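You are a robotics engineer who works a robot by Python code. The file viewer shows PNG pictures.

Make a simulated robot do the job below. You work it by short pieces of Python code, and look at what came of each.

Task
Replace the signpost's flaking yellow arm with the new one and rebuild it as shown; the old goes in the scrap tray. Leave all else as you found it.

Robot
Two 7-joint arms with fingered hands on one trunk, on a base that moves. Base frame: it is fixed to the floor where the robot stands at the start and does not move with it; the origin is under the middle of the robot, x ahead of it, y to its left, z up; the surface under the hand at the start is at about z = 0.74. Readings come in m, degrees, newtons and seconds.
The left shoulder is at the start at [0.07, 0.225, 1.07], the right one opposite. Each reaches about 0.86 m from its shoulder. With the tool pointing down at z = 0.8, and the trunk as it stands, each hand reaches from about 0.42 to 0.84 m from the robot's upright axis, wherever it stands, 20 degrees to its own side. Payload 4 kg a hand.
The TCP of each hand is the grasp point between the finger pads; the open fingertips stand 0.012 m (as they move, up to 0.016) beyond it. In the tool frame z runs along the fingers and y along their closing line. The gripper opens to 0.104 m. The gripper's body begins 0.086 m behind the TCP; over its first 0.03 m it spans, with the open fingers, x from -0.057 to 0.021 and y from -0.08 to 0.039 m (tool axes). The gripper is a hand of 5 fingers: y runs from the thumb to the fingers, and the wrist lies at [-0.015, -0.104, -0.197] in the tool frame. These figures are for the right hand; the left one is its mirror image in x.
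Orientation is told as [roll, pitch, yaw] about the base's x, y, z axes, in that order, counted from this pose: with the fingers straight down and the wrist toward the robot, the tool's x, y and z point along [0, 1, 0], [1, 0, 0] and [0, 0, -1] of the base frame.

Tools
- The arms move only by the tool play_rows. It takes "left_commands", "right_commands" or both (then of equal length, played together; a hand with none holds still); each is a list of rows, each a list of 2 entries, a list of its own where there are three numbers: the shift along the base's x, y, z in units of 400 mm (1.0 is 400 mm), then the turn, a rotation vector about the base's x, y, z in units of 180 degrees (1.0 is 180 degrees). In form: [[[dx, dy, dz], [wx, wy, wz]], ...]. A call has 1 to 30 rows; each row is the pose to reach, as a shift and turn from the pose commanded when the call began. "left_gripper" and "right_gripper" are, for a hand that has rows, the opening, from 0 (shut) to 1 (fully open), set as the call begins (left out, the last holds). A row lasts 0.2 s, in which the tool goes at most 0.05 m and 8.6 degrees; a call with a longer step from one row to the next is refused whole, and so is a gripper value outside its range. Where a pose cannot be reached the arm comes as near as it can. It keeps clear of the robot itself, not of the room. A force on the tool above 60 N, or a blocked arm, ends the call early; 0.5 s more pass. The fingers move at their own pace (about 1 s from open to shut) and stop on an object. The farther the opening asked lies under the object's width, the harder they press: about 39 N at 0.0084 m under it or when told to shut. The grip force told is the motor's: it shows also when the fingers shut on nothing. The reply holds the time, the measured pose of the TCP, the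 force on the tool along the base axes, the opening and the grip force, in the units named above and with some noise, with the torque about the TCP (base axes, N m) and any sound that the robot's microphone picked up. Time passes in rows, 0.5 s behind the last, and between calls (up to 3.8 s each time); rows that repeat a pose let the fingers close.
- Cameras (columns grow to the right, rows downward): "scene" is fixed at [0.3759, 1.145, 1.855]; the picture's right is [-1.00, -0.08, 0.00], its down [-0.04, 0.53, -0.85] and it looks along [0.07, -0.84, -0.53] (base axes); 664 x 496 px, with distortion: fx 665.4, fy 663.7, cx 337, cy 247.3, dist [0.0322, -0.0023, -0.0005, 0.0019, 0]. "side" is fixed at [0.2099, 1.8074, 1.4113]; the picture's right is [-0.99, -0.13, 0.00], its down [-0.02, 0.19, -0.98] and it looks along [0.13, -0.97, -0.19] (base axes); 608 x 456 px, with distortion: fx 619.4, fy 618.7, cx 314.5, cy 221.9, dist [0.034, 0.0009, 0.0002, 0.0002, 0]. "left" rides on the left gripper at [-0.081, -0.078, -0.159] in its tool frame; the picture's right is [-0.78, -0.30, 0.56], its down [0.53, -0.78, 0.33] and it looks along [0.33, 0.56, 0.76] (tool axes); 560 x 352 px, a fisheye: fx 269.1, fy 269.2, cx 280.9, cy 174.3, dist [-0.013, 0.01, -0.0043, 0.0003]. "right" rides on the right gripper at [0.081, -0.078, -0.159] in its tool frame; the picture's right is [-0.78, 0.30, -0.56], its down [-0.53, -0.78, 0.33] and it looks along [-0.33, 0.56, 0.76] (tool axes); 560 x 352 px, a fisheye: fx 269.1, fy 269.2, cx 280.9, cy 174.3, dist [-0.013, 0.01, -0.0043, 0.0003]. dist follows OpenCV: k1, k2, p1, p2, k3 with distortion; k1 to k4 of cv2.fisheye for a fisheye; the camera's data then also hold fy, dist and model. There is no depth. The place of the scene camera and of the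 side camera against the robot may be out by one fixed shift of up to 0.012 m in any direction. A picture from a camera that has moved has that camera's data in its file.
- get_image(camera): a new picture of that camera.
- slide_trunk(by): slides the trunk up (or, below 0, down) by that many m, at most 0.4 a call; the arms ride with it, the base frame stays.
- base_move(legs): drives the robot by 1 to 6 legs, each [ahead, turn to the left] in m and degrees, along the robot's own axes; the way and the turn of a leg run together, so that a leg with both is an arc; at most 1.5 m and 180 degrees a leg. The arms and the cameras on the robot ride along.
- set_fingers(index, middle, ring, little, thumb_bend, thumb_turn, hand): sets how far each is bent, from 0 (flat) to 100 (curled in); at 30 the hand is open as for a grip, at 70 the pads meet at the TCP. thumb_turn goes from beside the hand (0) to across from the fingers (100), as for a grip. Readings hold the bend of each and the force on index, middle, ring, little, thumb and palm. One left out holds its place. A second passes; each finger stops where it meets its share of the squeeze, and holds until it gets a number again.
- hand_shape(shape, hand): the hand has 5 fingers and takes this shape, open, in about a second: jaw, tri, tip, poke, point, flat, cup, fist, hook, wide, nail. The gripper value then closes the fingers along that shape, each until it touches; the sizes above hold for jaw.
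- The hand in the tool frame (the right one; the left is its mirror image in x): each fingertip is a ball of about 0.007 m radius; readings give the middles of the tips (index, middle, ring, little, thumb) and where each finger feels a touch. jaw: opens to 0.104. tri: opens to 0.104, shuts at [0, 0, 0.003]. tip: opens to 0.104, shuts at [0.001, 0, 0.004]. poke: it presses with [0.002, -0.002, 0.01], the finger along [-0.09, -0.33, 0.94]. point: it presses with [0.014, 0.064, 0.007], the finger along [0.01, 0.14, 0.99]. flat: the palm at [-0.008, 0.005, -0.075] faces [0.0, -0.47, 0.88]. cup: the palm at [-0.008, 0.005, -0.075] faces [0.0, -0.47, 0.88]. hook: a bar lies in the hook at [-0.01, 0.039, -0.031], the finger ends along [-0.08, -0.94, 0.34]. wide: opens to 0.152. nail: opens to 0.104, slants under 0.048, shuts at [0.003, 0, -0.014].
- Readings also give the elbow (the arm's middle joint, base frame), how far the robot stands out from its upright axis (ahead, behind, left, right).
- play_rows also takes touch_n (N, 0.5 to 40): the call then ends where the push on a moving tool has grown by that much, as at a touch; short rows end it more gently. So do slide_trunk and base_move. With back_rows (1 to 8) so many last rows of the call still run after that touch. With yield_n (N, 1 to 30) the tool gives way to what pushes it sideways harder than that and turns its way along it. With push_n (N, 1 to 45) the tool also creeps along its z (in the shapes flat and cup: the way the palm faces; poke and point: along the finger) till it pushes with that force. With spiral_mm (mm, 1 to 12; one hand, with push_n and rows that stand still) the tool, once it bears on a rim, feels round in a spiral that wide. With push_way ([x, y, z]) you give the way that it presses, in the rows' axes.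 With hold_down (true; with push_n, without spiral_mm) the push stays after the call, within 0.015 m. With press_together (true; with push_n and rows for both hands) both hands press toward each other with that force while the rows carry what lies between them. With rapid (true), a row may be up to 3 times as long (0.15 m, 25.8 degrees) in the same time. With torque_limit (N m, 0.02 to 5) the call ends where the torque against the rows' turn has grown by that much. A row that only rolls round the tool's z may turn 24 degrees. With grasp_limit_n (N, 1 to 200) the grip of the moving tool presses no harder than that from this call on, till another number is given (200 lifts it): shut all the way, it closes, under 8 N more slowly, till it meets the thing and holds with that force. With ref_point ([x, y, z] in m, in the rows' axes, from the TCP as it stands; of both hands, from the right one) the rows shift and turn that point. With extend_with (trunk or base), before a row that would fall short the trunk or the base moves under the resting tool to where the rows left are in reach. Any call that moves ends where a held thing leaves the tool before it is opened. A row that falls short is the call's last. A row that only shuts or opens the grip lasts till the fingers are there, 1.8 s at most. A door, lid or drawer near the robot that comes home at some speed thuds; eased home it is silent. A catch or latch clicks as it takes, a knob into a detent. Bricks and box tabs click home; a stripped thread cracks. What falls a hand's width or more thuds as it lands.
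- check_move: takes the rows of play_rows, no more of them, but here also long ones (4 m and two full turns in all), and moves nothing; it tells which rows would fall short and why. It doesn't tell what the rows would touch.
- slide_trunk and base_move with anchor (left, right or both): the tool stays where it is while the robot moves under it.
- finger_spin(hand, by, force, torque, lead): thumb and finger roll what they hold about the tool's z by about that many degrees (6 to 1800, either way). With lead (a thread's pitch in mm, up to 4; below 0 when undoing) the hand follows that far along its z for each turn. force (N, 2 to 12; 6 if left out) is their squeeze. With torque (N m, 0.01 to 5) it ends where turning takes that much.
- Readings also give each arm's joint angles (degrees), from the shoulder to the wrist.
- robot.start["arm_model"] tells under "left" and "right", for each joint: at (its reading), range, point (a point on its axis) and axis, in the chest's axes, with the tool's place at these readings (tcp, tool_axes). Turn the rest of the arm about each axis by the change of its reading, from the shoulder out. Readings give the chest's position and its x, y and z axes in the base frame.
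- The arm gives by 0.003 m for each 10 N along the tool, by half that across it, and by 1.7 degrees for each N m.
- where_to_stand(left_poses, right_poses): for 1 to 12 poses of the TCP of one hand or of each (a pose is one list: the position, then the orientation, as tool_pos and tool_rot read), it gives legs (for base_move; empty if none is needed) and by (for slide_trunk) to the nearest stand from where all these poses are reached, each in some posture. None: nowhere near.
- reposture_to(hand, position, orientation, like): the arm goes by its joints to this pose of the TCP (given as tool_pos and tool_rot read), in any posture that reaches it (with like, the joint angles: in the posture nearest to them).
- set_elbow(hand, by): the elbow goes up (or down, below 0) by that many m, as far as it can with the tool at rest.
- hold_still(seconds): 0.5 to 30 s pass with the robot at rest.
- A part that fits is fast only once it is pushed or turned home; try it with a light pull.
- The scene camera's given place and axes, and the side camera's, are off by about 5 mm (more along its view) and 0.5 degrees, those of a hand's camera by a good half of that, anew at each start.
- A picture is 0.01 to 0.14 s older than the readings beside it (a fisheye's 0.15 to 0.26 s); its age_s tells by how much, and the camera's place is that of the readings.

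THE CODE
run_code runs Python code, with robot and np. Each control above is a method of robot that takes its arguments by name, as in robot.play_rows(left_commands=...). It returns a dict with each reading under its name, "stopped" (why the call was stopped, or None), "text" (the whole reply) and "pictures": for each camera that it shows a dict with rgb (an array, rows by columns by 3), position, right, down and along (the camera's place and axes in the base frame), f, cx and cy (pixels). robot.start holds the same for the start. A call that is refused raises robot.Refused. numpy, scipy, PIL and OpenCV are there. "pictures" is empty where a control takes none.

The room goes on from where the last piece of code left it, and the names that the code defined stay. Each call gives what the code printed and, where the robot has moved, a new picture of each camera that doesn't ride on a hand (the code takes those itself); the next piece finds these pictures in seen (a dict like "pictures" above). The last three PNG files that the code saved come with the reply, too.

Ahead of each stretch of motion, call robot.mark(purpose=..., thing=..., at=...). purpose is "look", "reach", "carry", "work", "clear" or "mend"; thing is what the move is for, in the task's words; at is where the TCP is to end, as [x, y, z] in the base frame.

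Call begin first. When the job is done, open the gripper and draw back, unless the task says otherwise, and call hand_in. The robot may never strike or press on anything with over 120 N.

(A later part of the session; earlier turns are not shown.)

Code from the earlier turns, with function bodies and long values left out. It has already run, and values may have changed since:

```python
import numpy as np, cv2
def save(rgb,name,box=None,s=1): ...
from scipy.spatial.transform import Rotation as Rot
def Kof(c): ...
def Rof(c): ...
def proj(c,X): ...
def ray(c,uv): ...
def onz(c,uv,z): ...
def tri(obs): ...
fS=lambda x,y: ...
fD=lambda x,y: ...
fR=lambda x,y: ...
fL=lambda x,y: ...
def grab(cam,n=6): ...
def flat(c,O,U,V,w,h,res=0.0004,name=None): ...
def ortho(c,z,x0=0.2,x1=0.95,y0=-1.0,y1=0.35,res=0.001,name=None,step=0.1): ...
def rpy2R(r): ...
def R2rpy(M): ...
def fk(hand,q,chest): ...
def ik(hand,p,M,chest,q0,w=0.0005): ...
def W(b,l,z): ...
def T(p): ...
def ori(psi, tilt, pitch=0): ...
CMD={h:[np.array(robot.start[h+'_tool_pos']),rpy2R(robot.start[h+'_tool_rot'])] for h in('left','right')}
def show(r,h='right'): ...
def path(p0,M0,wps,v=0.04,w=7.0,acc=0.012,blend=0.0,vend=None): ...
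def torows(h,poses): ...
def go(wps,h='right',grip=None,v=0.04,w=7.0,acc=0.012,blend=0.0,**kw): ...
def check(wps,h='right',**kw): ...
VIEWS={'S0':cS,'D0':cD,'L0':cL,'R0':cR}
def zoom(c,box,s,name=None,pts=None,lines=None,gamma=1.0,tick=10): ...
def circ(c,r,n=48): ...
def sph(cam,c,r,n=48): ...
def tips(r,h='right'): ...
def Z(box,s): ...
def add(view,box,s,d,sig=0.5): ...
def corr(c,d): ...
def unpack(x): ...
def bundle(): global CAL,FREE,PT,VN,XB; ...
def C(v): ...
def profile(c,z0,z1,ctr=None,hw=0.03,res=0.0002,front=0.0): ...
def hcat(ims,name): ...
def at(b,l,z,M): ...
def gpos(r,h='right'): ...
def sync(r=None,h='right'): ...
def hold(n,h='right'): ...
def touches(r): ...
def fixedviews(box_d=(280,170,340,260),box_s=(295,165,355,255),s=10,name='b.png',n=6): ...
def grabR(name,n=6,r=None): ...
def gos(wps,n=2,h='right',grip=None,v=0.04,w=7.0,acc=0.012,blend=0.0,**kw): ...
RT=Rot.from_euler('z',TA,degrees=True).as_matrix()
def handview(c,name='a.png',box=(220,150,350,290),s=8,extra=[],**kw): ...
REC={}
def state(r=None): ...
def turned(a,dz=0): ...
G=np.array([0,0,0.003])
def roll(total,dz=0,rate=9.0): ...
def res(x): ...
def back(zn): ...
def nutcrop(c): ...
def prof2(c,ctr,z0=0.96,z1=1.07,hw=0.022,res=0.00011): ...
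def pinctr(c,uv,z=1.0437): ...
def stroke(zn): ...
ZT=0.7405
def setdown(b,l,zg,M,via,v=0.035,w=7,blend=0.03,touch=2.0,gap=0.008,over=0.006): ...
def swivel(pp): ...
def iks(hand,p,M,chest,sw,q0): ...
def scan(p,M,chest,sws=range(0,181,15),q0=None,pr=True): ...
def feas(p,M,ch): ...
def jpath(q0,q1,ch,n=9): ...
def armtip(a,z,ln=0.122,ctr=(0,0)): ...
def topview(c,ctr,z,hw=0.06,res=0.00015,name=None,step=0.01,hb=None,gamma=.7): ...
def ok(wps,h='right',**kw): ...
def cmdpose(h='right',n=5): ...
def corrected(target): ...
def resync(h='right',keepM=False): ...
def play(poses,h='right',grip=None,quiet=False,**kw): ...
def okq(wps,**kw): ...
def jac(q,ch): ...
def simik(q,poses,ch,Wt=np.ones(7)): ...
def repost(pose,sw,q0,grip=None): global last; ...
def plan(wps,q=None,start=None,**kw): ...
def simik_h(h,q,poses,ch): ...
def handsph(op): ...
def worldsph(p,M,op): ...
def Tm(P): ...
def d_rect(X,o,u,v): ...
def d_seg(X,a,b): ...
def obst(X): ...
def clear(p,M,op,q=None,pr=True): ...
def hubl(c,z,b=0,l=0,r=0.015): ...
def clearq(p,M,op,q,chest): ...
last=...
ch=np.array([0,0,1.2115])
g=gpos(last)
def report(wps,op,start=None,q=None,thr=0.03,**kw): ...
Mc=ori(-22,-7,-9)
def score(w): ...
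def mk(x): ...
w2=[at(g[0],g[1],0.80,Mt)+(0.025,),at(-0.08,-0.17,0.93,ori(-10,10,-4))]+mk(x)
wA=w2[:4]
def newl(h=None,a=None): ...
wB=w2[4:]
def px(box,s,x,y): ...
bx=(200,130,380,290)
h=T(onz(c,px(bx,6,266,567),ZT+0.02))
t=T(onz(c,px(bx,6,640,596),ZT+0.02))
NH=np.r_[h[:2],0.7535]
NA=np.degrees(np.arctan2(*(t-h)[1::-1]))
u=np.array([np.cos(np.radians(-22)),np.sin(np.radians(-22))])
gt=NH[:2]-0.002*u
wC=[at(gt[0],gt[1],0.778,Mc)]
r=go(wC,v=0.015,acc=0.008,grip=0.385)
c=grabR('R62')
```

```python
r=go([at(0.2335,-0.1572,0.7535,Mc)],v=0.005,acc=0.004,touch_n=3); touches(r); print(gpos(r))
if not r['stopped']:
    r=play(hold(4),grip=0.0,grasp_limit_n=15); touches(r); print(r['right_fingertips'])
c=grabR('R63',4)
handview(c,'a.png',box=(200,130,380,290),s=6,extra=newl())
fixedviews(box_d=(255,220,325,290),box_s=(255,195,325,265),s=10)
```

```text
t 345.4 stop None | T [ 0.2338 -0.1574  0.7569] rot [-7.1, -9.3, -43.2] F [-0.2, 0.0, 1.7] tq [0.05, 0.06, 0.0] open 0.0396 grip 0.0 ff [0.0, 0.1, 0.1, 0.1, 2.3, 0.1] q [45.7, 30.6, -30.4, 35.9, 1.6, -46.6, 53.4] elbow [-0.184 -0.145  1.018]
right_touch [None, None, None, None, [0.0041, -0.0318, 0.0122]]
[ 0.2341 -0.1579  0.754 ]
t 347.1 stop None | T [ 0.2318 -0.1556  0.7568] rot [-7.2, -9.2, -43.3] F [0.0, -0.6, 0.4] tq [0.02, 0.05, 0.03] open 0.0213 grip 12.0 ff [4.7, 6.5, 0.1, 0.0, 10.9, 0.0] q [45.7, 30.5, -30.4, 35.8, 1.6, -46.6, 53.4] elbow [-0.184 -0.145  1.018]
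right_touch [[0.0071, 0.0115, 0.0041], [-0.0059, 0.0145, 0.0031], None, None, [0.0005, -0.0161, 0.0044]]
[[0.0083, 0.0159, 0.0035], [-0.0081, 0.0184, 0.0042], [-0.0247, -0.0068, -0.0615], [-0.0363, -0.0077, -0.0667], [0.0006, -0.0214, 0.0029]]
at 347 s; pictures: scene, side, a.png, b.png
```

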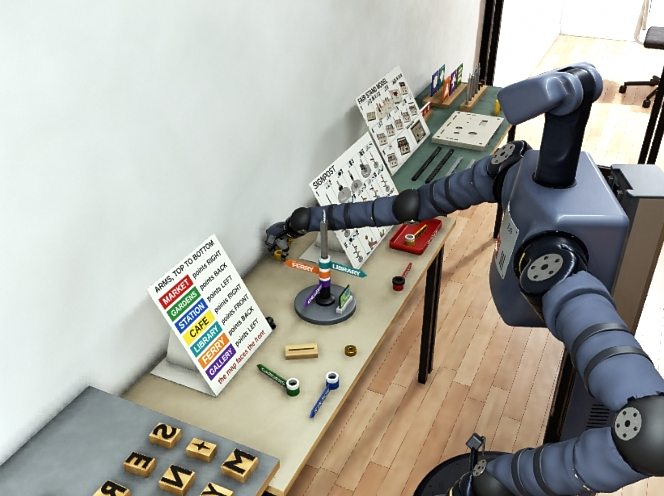

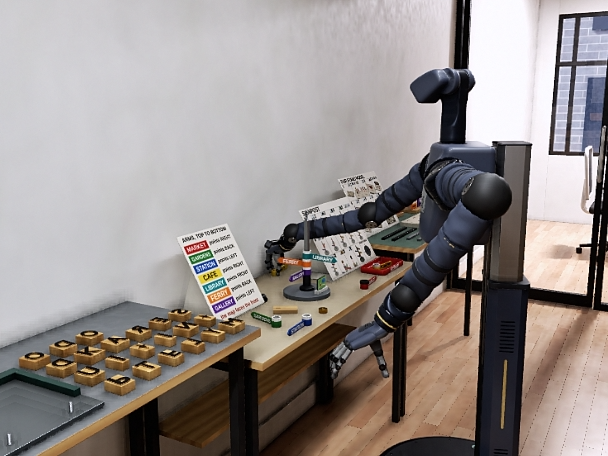

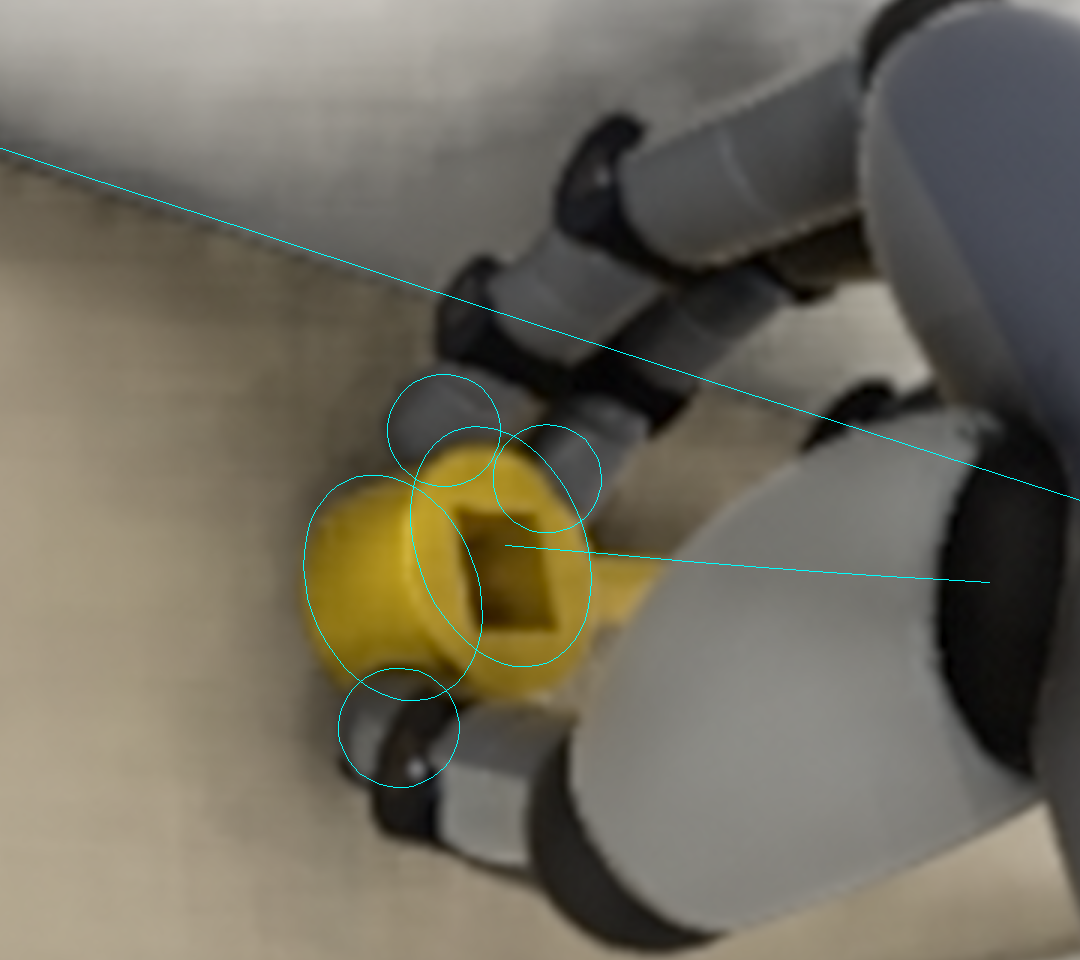

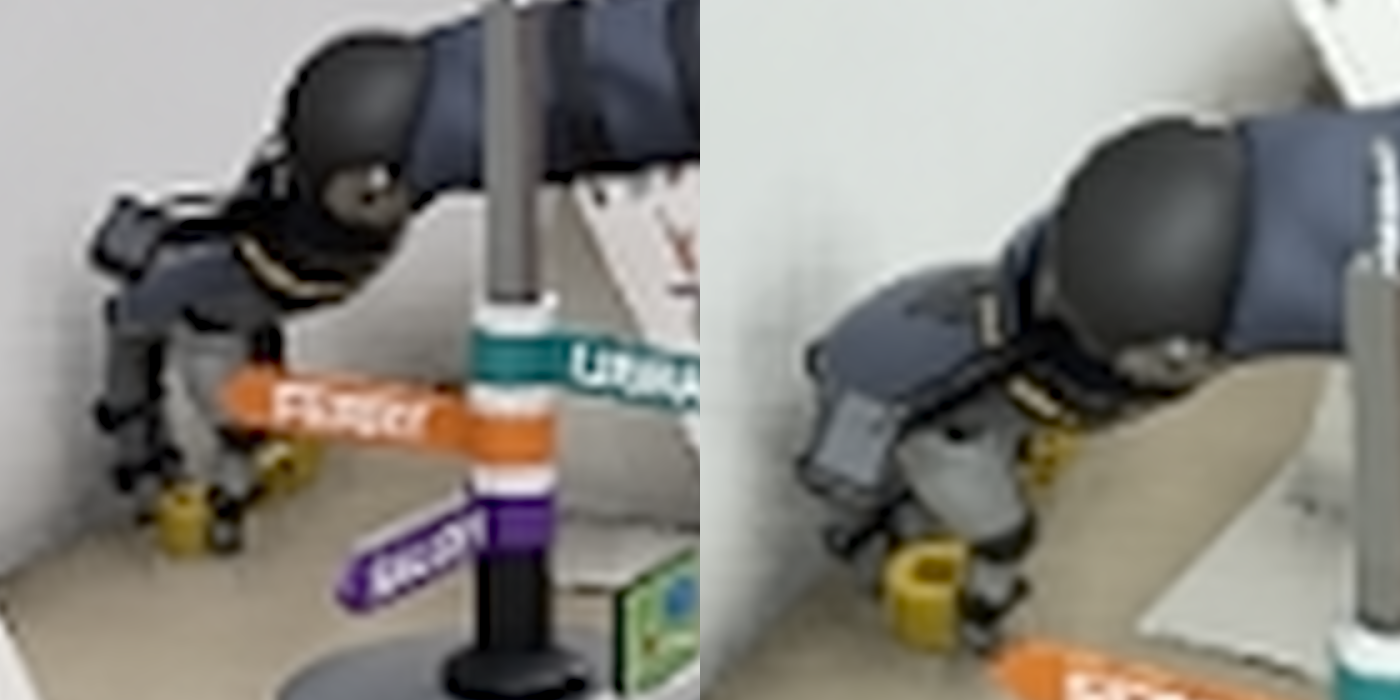

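```python
REC['new_corner']=state()
def heldpts(p,M,Mref,a0,dz=-0.003):
    Rr=RT.T@M@Mref.T@RT; u=Rr@np.array([np.cos(np.radians(a0)),np.sin(np.radians(a0)),0]); g_=T(p+M@G)+Rr@[0,0,dz]
    return np.array([g_+u*s for s in (0,.03,.06,.09,.115)])
def report2(wps,op,Mref,a0,start=None,q=None,chest=None,thr=0.03,**kw):
    chest=ch if chest is None else chest; q=np.array(last['right_joint angles']) if q is None else q
    ps=path(*(start or CMD['right']),wps,**kw); Q=simik(q,ps,chest)
    for p,qq in zip(ps,Q):
        c=clearq(*p,op,qq,chest); c.pop('new'); D=obst(heldpts(*p,Mref,a0)); D.pop('table')
        print(T(p[0]+p[1]@G).round(3),qq.round().astype(int),{k:v for k,v in c.items() if v[0]<thr},'held',{k:round(float(v.min()-0.013),3) for k,v in D.items() if v.min()-0.013<thr})
    return Q
wD=[at(0.228,-0.155,0.79,Mc),at(0.205,-0.135,0.87,Mc),at(0.195,-0.125,0.925,Mc)]
Q=report2(wD,0.022,Mc,-86,v=0.03,blend=0.02)
Rz=lambda a: Rot.from_euler('z',a,degrees=True).as_matrix()
ch2=ch+[0,0,0.115]
for dpsi,tb,tl in ((6,-0.075,-0.205),):
    Mn=Rz(dpsi)@Mc
    wE=[at(0.05,-0.15,1.05,Rz(dpsi/2)@Mc),at(-0.06,tl,0.95,Mn),at(tb,tl,0.80,Mn),at(tb,tl,0.754,Mn)]
    Q2=report2(wE,0.022,Mc,-86,start=at(0.195,-0.125,1.04,Mc),q=Q[-1],chest=ch2,blend=0.04)
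```

```text
[ 0.232 -0.157  0.765] [ 45  32 -30  39   3 -49  52] {'wall': (0.003, 4)} held {'wall': 0.026}
[ 0.228 -0.155  0.787] [ 43  34 -29  47   4 -54  52] {'wall': (0.0068, 4)} held {'wall': 0.03}
[ 0.221 -0.149  0.814] [ 42  36 -28  55   6 -60  51] {'wall': (0.0138, 4)} held {}
[ 0.213 -0.142  0.841] [ 41  38 -28  62   7 -66  51] {'wall': (0.0216, 4)} held {}
[ 0.206 -0.136  0.868] [ 41  40 -27  68   8 -71  50] {'wall': (0.029, 4)} held {}
[ 0.2   -0.13   0.896] [ 42  41 -26  72   9 -76  50] {} held {}
[ 0.197 -0.127  0.916] [ 43  41 -26  75  10 -79  49] {} held {}
[ 0.195 -0.125  0.925] [ 43  41 -26  76  10 -80  49] {} held {}
[ 0.184 -0.127  1.041] [ 41  43 -25  79  10 -81  49] {} held {}
[ 0.163 -0.131  1.042] [ 37  45 -24  86  12 -84  51] {} held {}
[ 0.131 -0.136  1.044] [ 31  49 -22  94  14 -86  53] {} held {'sheet': 0.021}
[ 0.094 -0.142  1.047] [ 24  53 -18 104  16 -88  56] {} held {}
[ 0.059 -0.15   1.045] [ 16  58 -14 112  18 -89  59] {} held {}
[ 0.028 -0.161  1.03 ] [  6  62 -10 117  18 -86  64] {} held {}
[ 0.002 -0.174  1.006] [ -7  65  -5 120  17 -82  68] {} held {}
[-0.024 -0.187  0.983] [-19  66   1 123  14 -77  72] {} held {}
[-0.048 -0.199  0.957] [-29  64   5 124  10 -72  75] {} held {}
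[-0.061 -0.204  0.926] [-32  62   3 122   4 -68  76] {} held {}
[-0.066 -0.205  0.889] [-30  58  -2 117  -1 -65  77] {} held {}
[-0.07  -0.205  0.851] [-27  54  -7 111  -6 -61  78] {} held {}
[-0.073 -0.205  0.814] [-25  49 -10 105 -11 -57  79] {} held {}
[-0.075 -0.205  0.783] [-23  46 -12  99 -14 -54  80] {} held {}
[-0.075 -0.205  0.763] [-21  44 -14  95 -17 -51  81] {} held {'sheet': 0.029}
[-0.075 -0.205  0.754] [-20  43 -14  93 -18 -50  81] {'sheet': (0.0278, 2)} held {'sheet': 0.026}
at 347 s; pictures: none, as the robot has not moved
```

```python
robot.mark(purpose='carry',thing='new yellow arm',at=W(-0.075,-0.205,0.757).tolist())
wD=[at(0.228,-0.155,0.79,Mc)+(0.02,),at(0.205,-0.135,0.87,Mc),at(0.195,-0.125,0.935,Mc)]
r=go(wD,v=0.03,blend=0.02,acc=0.01); touches(r)
if not r['stopped'] and r['right_opening']>0.018:
    r=robot.slide_trunk(by=0.115); last=r; show(r); ch=np.array([0,0,r['chest position'][2]])
    CMD['right'][0]=CMD['right'][0]+[0,0,0.115]; CMD['left'][0]=CMD['left'][0]+[0,0,0.115]
c=grabR('R64',4)
handview(c,'a.png',box=(200,130,380,290),s=6)
fixedviews(box_d=(250,160,350,260),box_s=(250,130,350,230),s=7)
```

```text
t 349.3 stop None | T [ 0.1949 -0.1247  0.9382] rot [-7.0, -9.3, -43.2] F [-0.8, -0.5, -0.5] tq [0.02, 0.0, -0.03] open 0.0218 grip 15.2 ff [6.8, 7.7, 0.0, 0.1, 14.1, 0.0] q [44.7, 42.8, -28.0, 76.7, 11.2, -81.2, 49.6] elbow [-0.192 -0.208  1.047]
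right_touch [[0.0071, 0.0122, 0.0047], [-0.0066, 0.014, 0.0025], None, None, [0.0004, -0.016, 0.0043]]
t 351.3 stop None | T [ 0.1958 -0.1249  1.0519] rot [-7.1, -9.2, -43.2] F [0.6, -1.3, -0.8] tq [-0.02, 0.0, 0.02] open 0.0218 grip 14.2 ff [6.8, 7.7, 0.0, 0.1, 14.1, 0.1] q [44.7, 42.7, -27.9, 76.6, 11.2, -81.2, 49.5] elbow [-0.195 -0.211  1.162]
at 351 s; pictures: scene, side, a.png, b.png
```

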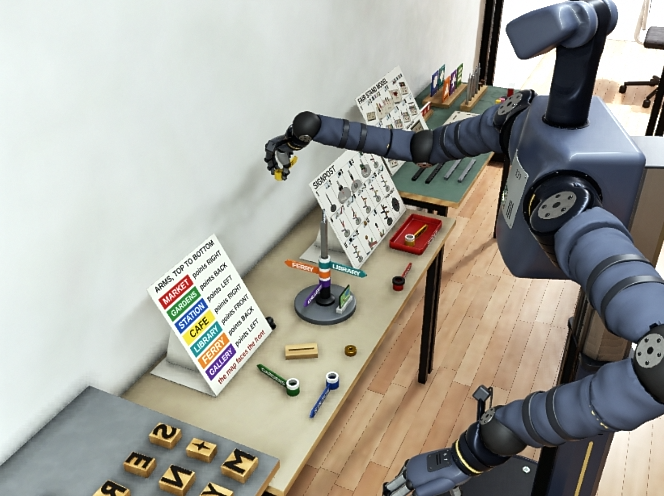

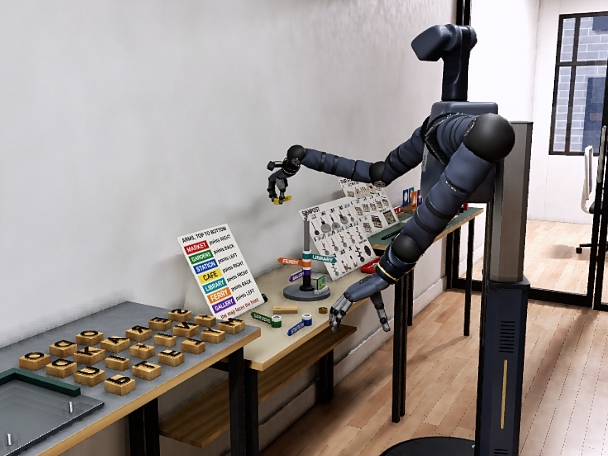

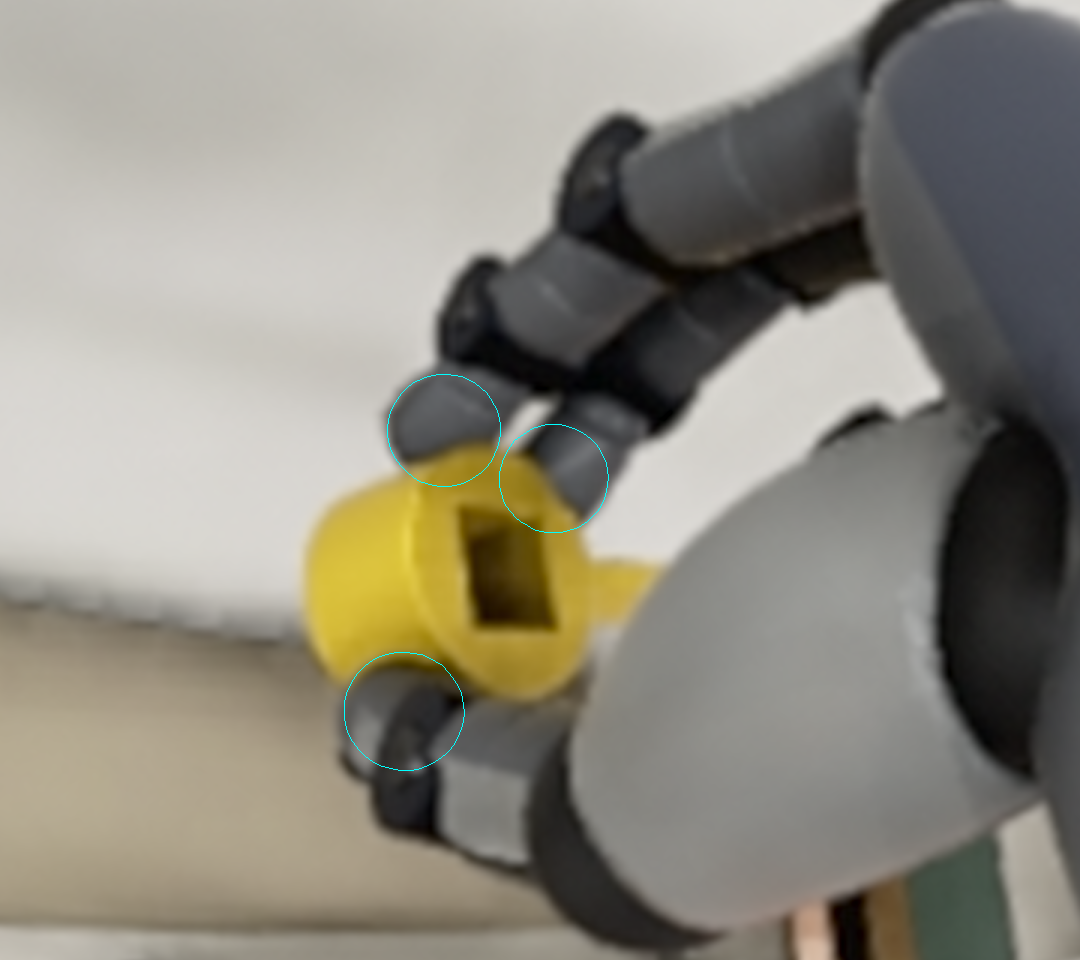

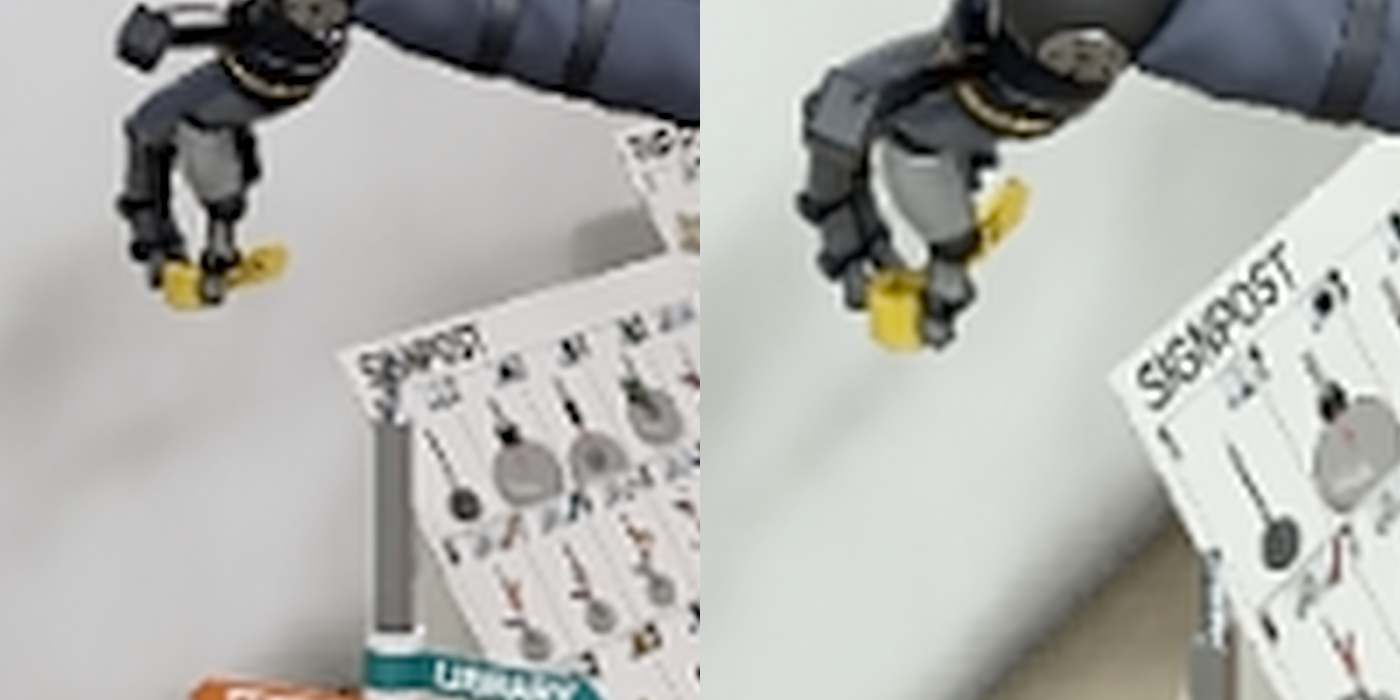

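```python
Mn=Rz(3)@Mc; tb,tl=-0.075,-0.2
via=[at(0.05,-0.15,1.055,Rz(1.5)@Mc),at(-0.06,tl,0.95,Mn),at(tb,tl,0.80,Mn)]
assert ok(via+[at(tb,tl,0.755,Mn)],blend=0.04)
r=setdown(tb,tl,0.754,Mn,via,v=0.04,blend=0.04)
REC['new']=state(); REC['newG']=gpos(r)
c=grabR('R65',4)
handview(c,'a.png',box=(160,110,400,330),s=5)
```

```text
t 354.8 stop None | T [-0.0725 -0.1994  0.7643] rot [-7.1, -9.0, -40.0] F [0.6, 0.6, -0.3] tq [0.0, -0.04, -0.03] open 0.0217 grip 14.9 ff [7.7, 7.9, 0.1, 0.1, 14.5, 0.0] q [-17.2, 46.8, -20.3, 95.2, -15.9, -56.0, 87.3] elbow [-0.405 -0.314  1.101]
t 356.8 stop stopped in row 7 (right hand): the force on the tool changed by as much as was asked; the commanded pose now lies on the row's line, as far along as the tool got | T [-0.0757 -0.1994  0.7563] rot [-7.0, -8.9, -40.1] F [-0.1, 0.2, 0.7] tq [0.03, 0.02, -0.01] open 0.022 grip 14.8 ff [8.0, 7.9, 0.0, 0.1, 15.0, 0.0] q [-16.9, 45.7, -20.6, 93.5, -16.9, -55.0, 87.6] elbow [-0.407 -0.308  1.093]
right_touch [[0.0073, 0.0121, 0.0025], [-0.0069, 0.0146, 0.0023], None, None, [0.0006, -0.0146, 0.0033]]
G [-0.0754 -0.1999  0.7534]
at 357 s; pictures: scene, side, a.png
```

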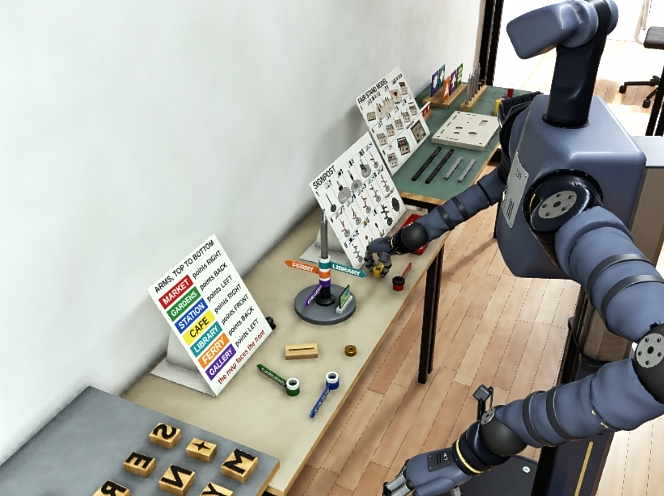

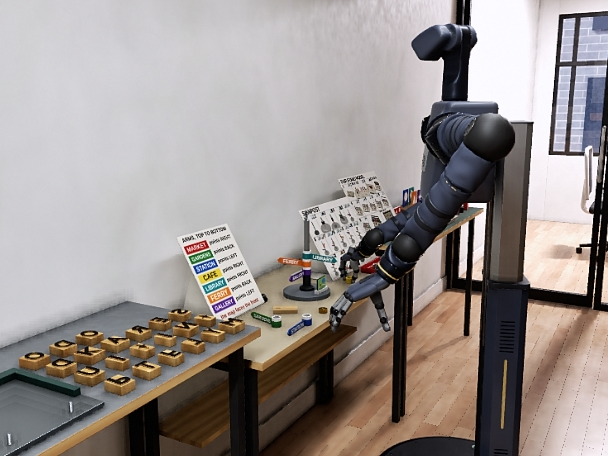

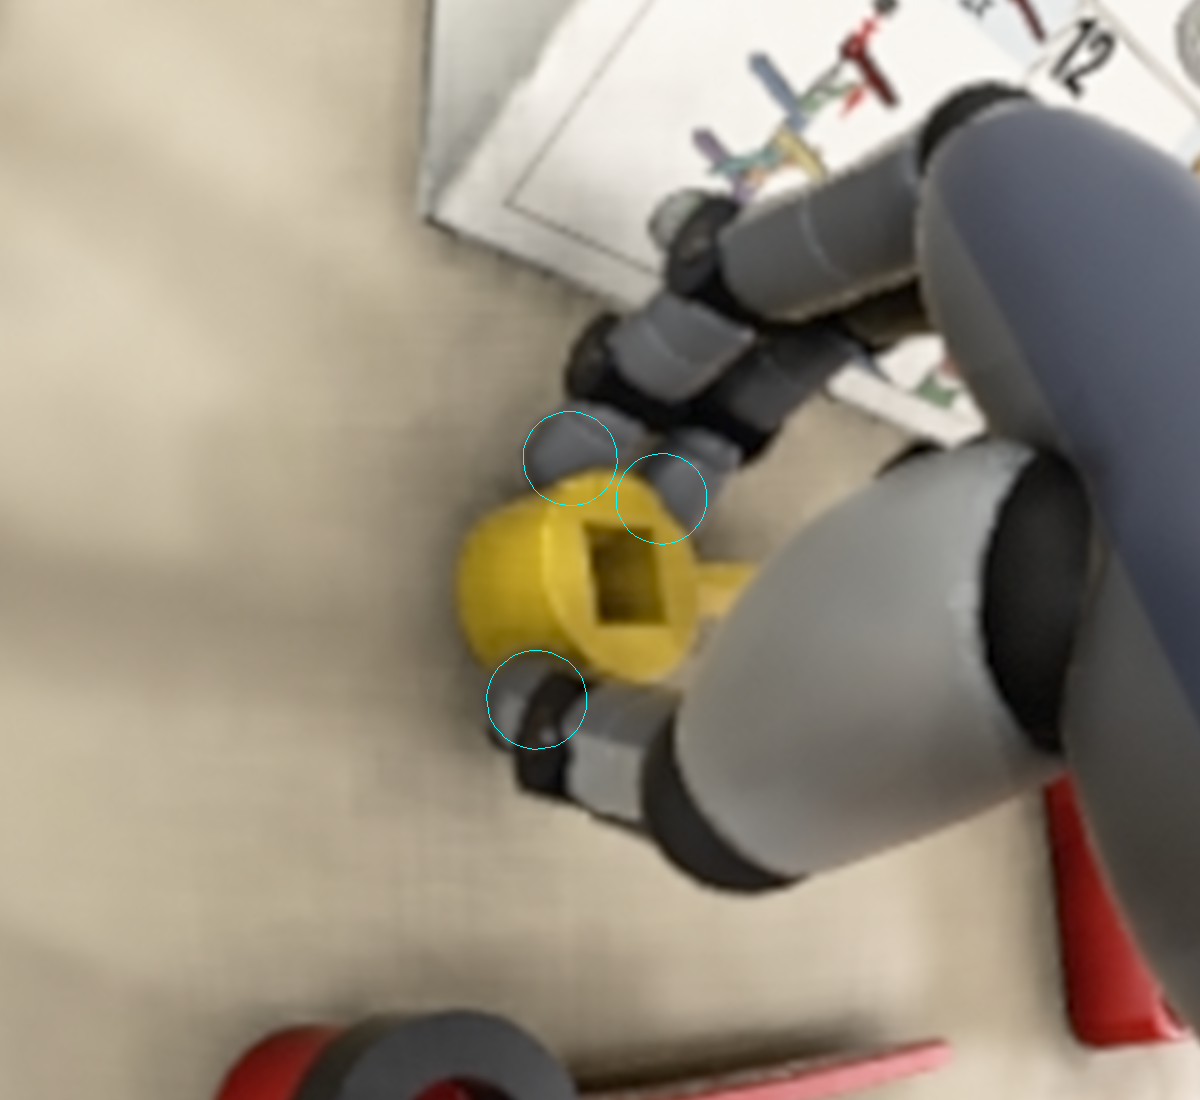

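```python
g=gpos(last); Mv=ori(-15,0); og=REC['oldG']
w=[at(g[0],g[1],0.79,Mn)+(0.02,),at(-0.09,-0.29,0.825,ori(-17,-3,-4)),at(og[0],og[1],0.80,Mv),at(og[0],og[1],0.785,Mv)]
Q=plan(w+[at(og[0],og[1],0.77,Mv)],blend=0.02); assert ok(w+[at(og[0],og[1],0.77,Mv)],blend=0.02)
robot.mark(purpose='clear',thing='new yellow arm',at=W(g[0],g[1],0.79).tolist())
r=play([(CMD['right'][0]+[0,0,0.001],CMD['right'][1])]*2,grip=0.40)
grabR('R66',4)
robot.mark(purpose='reach',thing='spacer',at=W(og[0],og[1],0.773).tolist())
r=gos(w,n=2,blend=0.02,v=0.035); print(gpos(r))
c=grabR('R67')
handview(c,'a.png',box=(200,130,380,290),s=6,extra=[circ(W(og[0],og[1],0.7437),.015),circ(W(og[0],og[1],0.7637),.015),circ(W(og[0],og[1],0.7722),.0145)])
fixedviews(box_d=(340,230,420,300),box_s=(360,200,440,270),s=9)
```

```text
rows 10 margin [ 13.  70. 127.  41. 149.  57.  75.] q2max 71.0 end [-42.  68.  -6.  79.   2. -14.  94.] maxstep 11.0 err 0.0 sw -124
t 357.7 stop None | T [-0.074  -0.2002  0.757 ] rot [-7.0, -9.0, -40.1] F [0.6, 0.2, 0.5] tq [0.01, 0.01, 0.01] open 0.0342 grip 0.1 ff [0.0, 0.0, 0.0, 0.0, 0.0, 0.1] q [-17.2, 45.8, -20.5, 93.8, -16.9, -55.1, 87.7] elbow [-0.407 -0.307  1.096]
t 360.3 stop None | T [-0.1087 -0.3906  0.7877] rot [-0.1, -0.1, -35.8] F [0.6, 0.8, 0.7] tq [0.0, -0.04, 0.02] open 0.0422 grip 0.0 ff [0.0, 0.0, 0.0, 0.0, 0.0, 0.0] q [-47.3, 68.9, -1.8, 81.4, 3.0, -14.8, 94.0] elbow [-0.404 -0.385  1.228]
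[-0.1087 -0.3906  0.7847]
at 360 s; pictures: scene, side, a.png, b.png
```

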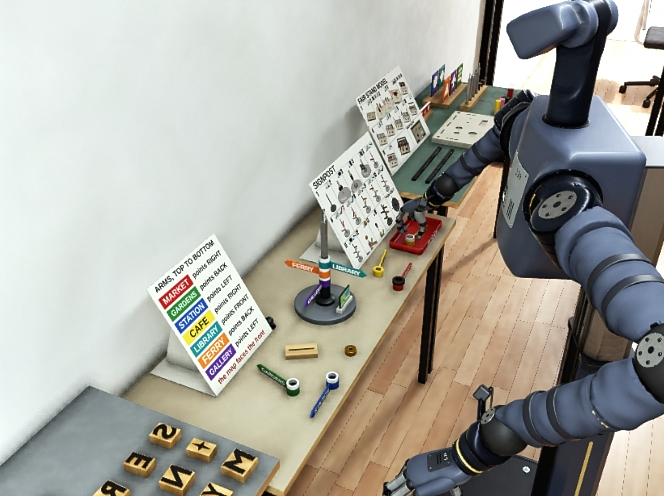

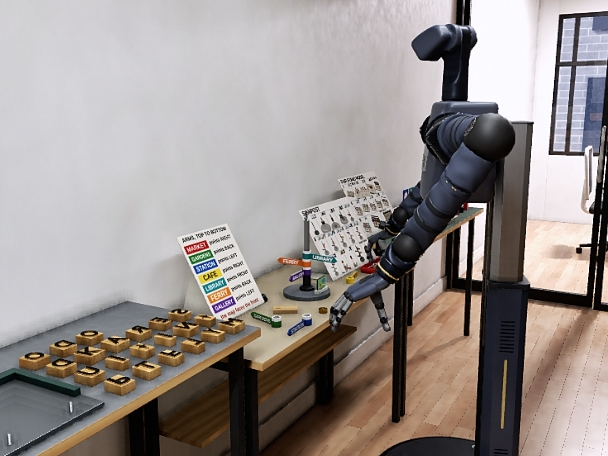

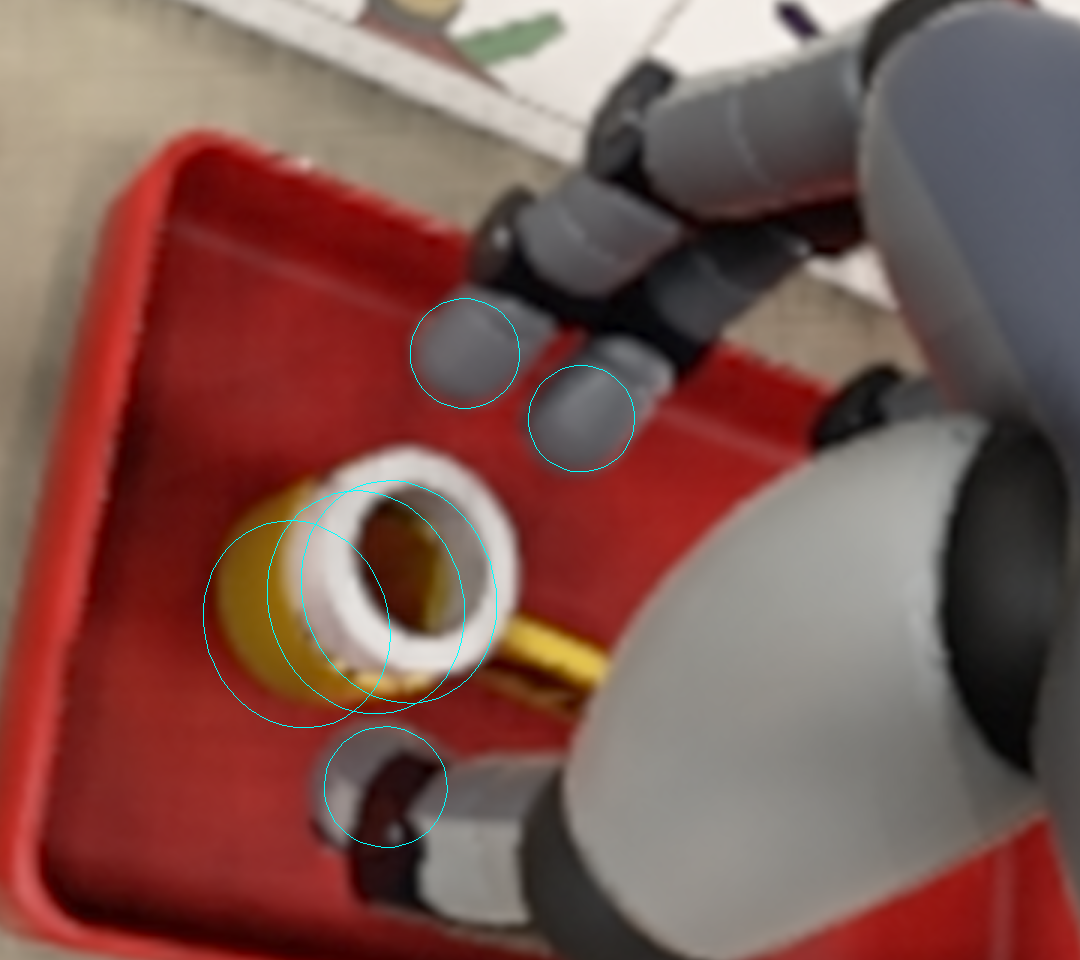

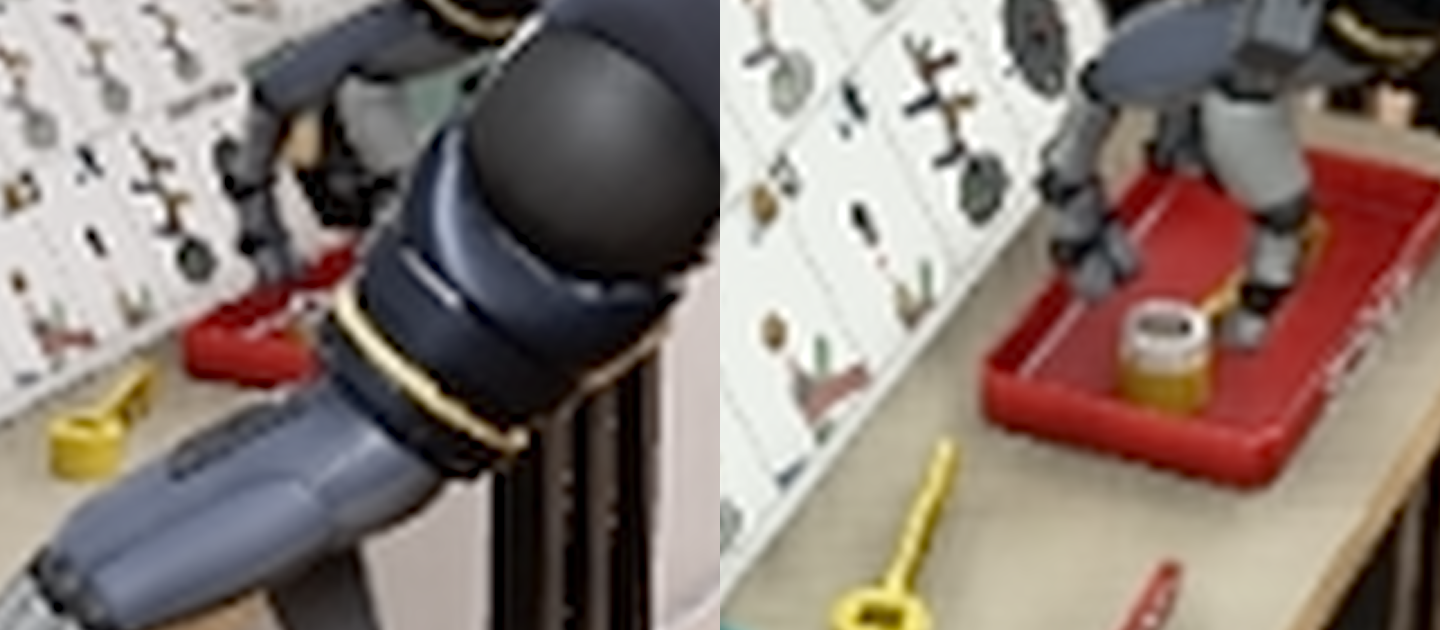

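```python
def fitring(c,pts,box,s,z):
    P=np.array([T(onz(c,px(box,s,*u),z))[:2] for u in pts]); A=np.c_[2*P,np.ones(len(P))]; x=np.linalg.lstsq(A,(P**2).sum(1),rcond=None)[0]
    return x[:2],np.sqrt(x[2]+x[:2]@x[:2])
print(fitring(c,[(408,446),(470,470),(519,560),(505,630),(440,676),(370,650),(326,570),(345,470)],bx,6,0.7722))
s_,rr=fitring(c,[(405,489),(460,515),(487,580),(440,635),(385,605),(356,535)],bx,6,0.7722); print(s_,rr)
gm=T(c['tcp'][0]+c['tcp'][1]@G); gc=T(CMD['right'][0]+CMD['right'][1]@G); print(gm,gc)
tgt=gc[:2]+(s_-gm[:2])+0.0012*np.array([np.cos(np.radians(-15)),np.sin(np.radians(-15))]); print(tgt)
r=go([at(tgt[0],tgt[1],0.777,Mv),at(tgt[0],tgt[1],0.7698,Mv)],v=0.008,acc=0.005,grip=0.36)
r=play(hold(5),grip=0.0,grasp_limit_n=6); touches(r); print(gpos(r),r['right_fingertips'])
c=grabR('R68',4)
handview(c,'a.png',box=(200,130,380,290),s=6)
fixedviews(box_d=(340,230,420,300),box_s=(360,200,440,270),s=9)
```

```text
(array([-0.1038, -0.3923]), np.float64(0.015062035126196275))
[-0.1041 -0.3922] 0.009541485875981555
[-0.1087 -0.3906  0.7847] [-0.1091 -0.3901  0.785 ]
[-0.1034 -0.392 ]
t 361.4 stop None | T [-0.1029 -0.3923  0.7735] rot [-0.2, 0.0, -35.9] F [-0.4, 0.2, 0.2] tq [0.01, -0.02, 0.03] open 0.0363 grip 0.1 ff [0.0, 0.0, 0.0, 0.0, 0.0, 0.1] q [-40.3, 67.5, -7.7, 77.4, 3.6, -13.5, 92.0] elbow [-0.4   -0.384  1.215]
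t 363.2 stop None | T [-0.1025 -0.3923  0.7739] rot [-0.1, -0.1, -35.8] F [0.2, -0.7, -0.2] tq [-0.01, 0.04, -0.02] open 0.0217 grip 5.4 ff [3.7, 2.5, 0.0, 0.1, 6.0, 0.0] q [-40.3, 67.5, -7.6, 77.5, 3.6, -13.6, 92.0] elbow [-0.4   -0.384  1.215]
right_touch [[0.0071, 0.0118, 0.0048], [-0.0074, 0.0136, 0.0044], None, None, [-0.0007, -0.0137, 0.0031]]
[-0.1025 -0.3923  0.7709] [[0.0092, 0.017, 0.0053], [-0.0089, 0.0182, 0.0039], [-0.0252, -0.0071, -0.0621], [-0.0359, -0.0071, -0.0679], [-0.0003, -0.0203, 0.0031]]
at 363 s; pictures: scene, side, a.png, b.png
```

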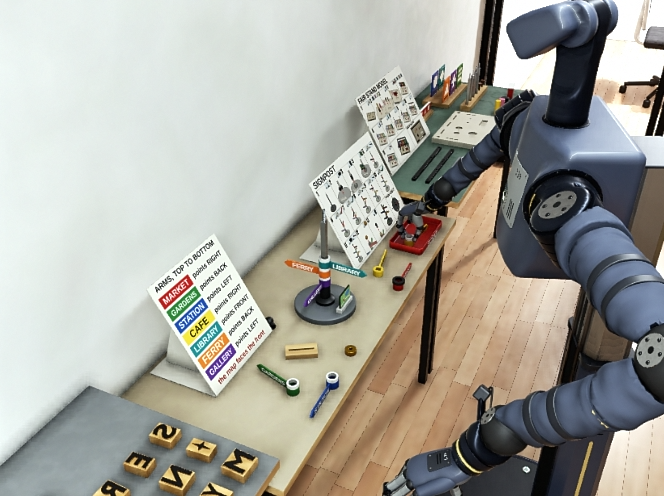

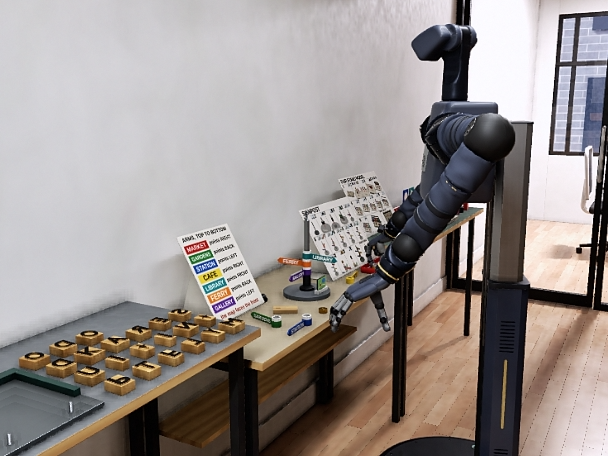

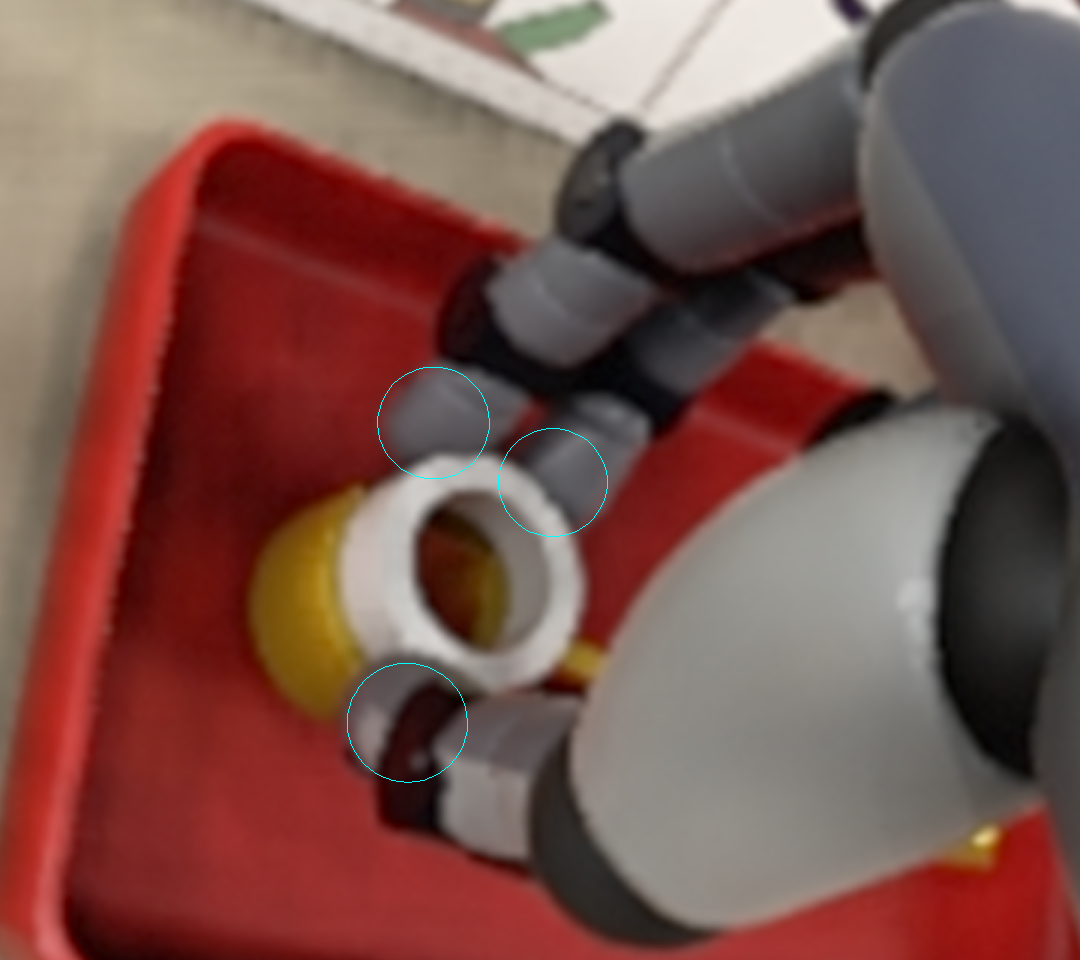

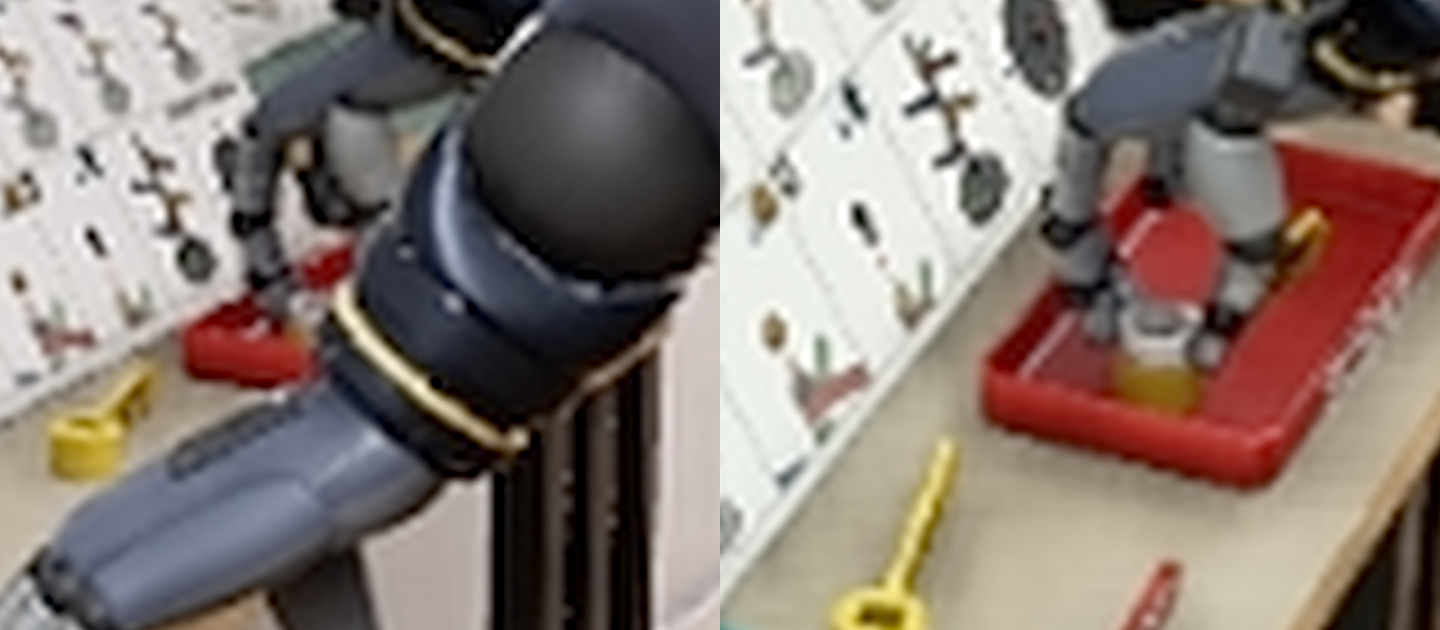

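```python
REC['sp']=state(); g=gpos(last)
sp_in,_=fitring(c,[(465,491),(520,515),(552,585),(503,650),(447,622),(414,545)],bx,6,0.7722); print('spacer rel G',sp_in-g[:2],_)
ng=REC['newG']
w=[at(g[0],g[1],0.80,Mv)+(0.015,),at(-0.08,-0.22,0.80,Mv),at(ng[0]-0.001,ng[1],0.795,Mv),at(ng[0]-0.001,ng[1],0.779,Mv)]
Q=plan(w,blend=0.015,v=0.035); assert ok(w,blend=0.015,v=0.035); print(clearq(*w[-1],0.04,Q[-1],ch))
robot.mark(purpose='carry',thing='spacer',at=W(ng[0],ng[1],0.77).tolist())
r=gos(w,n=2,blend=0.015,v=0.035); print(gpos(r)); touches(r)
c=grabR('R69')
hcat([handview(C('R66') if 'tips' in C('R66') else VIEWS['R66'],None,box=(230,170,330,270),s=7),handview(c,None,box=(230,170,330,270),s=7)],'a.png')
fixedviews(box_d=(330,235,380,290),box_s=(355,240,405,295),s=12)
```

```text
spacer rel G [ 0.001  -0.0024] 0.009766168096516266
rows 10 margin [ 15.  75. 127.  43. 158.  68.  77.] q2max 72.0 end [-20.  58. -20.  98.   4. -46.  84.] maxstep 6.0 err 0.0 sw -93
{'post': (0.1297, 30), 'wall': (0.3008, 4), 'sheet': (0.0306, 2), 'card': (0.3553, 30), 'purple': (0.1807, 30), 'orange': (0.1695, 30), 'teal': (0.0831, 30), 'new': (0.2596, 2)}
t 365.9 stop None | T [-0.0769 -0.1993  0.7816] rot [-0.1, -0.1, -35.8] F [-0.6, -0.8, -0.1] tq [-0.02, 0.02, -0.02] open 0.0217 grip 5.8 ff [3.5, 2.5, 0.1, 0.0, 5.7, 0.0] q [-19.4, 58.2, -20.5, 98.4, 3.2, -46.2, 84.7] elbow [-0.384 -0.347  1.149]
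[-0.0769 -0.1993  0.7786]
right_touch [[0.0071, 0.0121, 0.0041], [-0.0069, 0.0126, 0.0039], None, None, [-0.0002, -0.0129, 0.0032]]
at 366 s; pictures: scene, side, a.png, b.png
```

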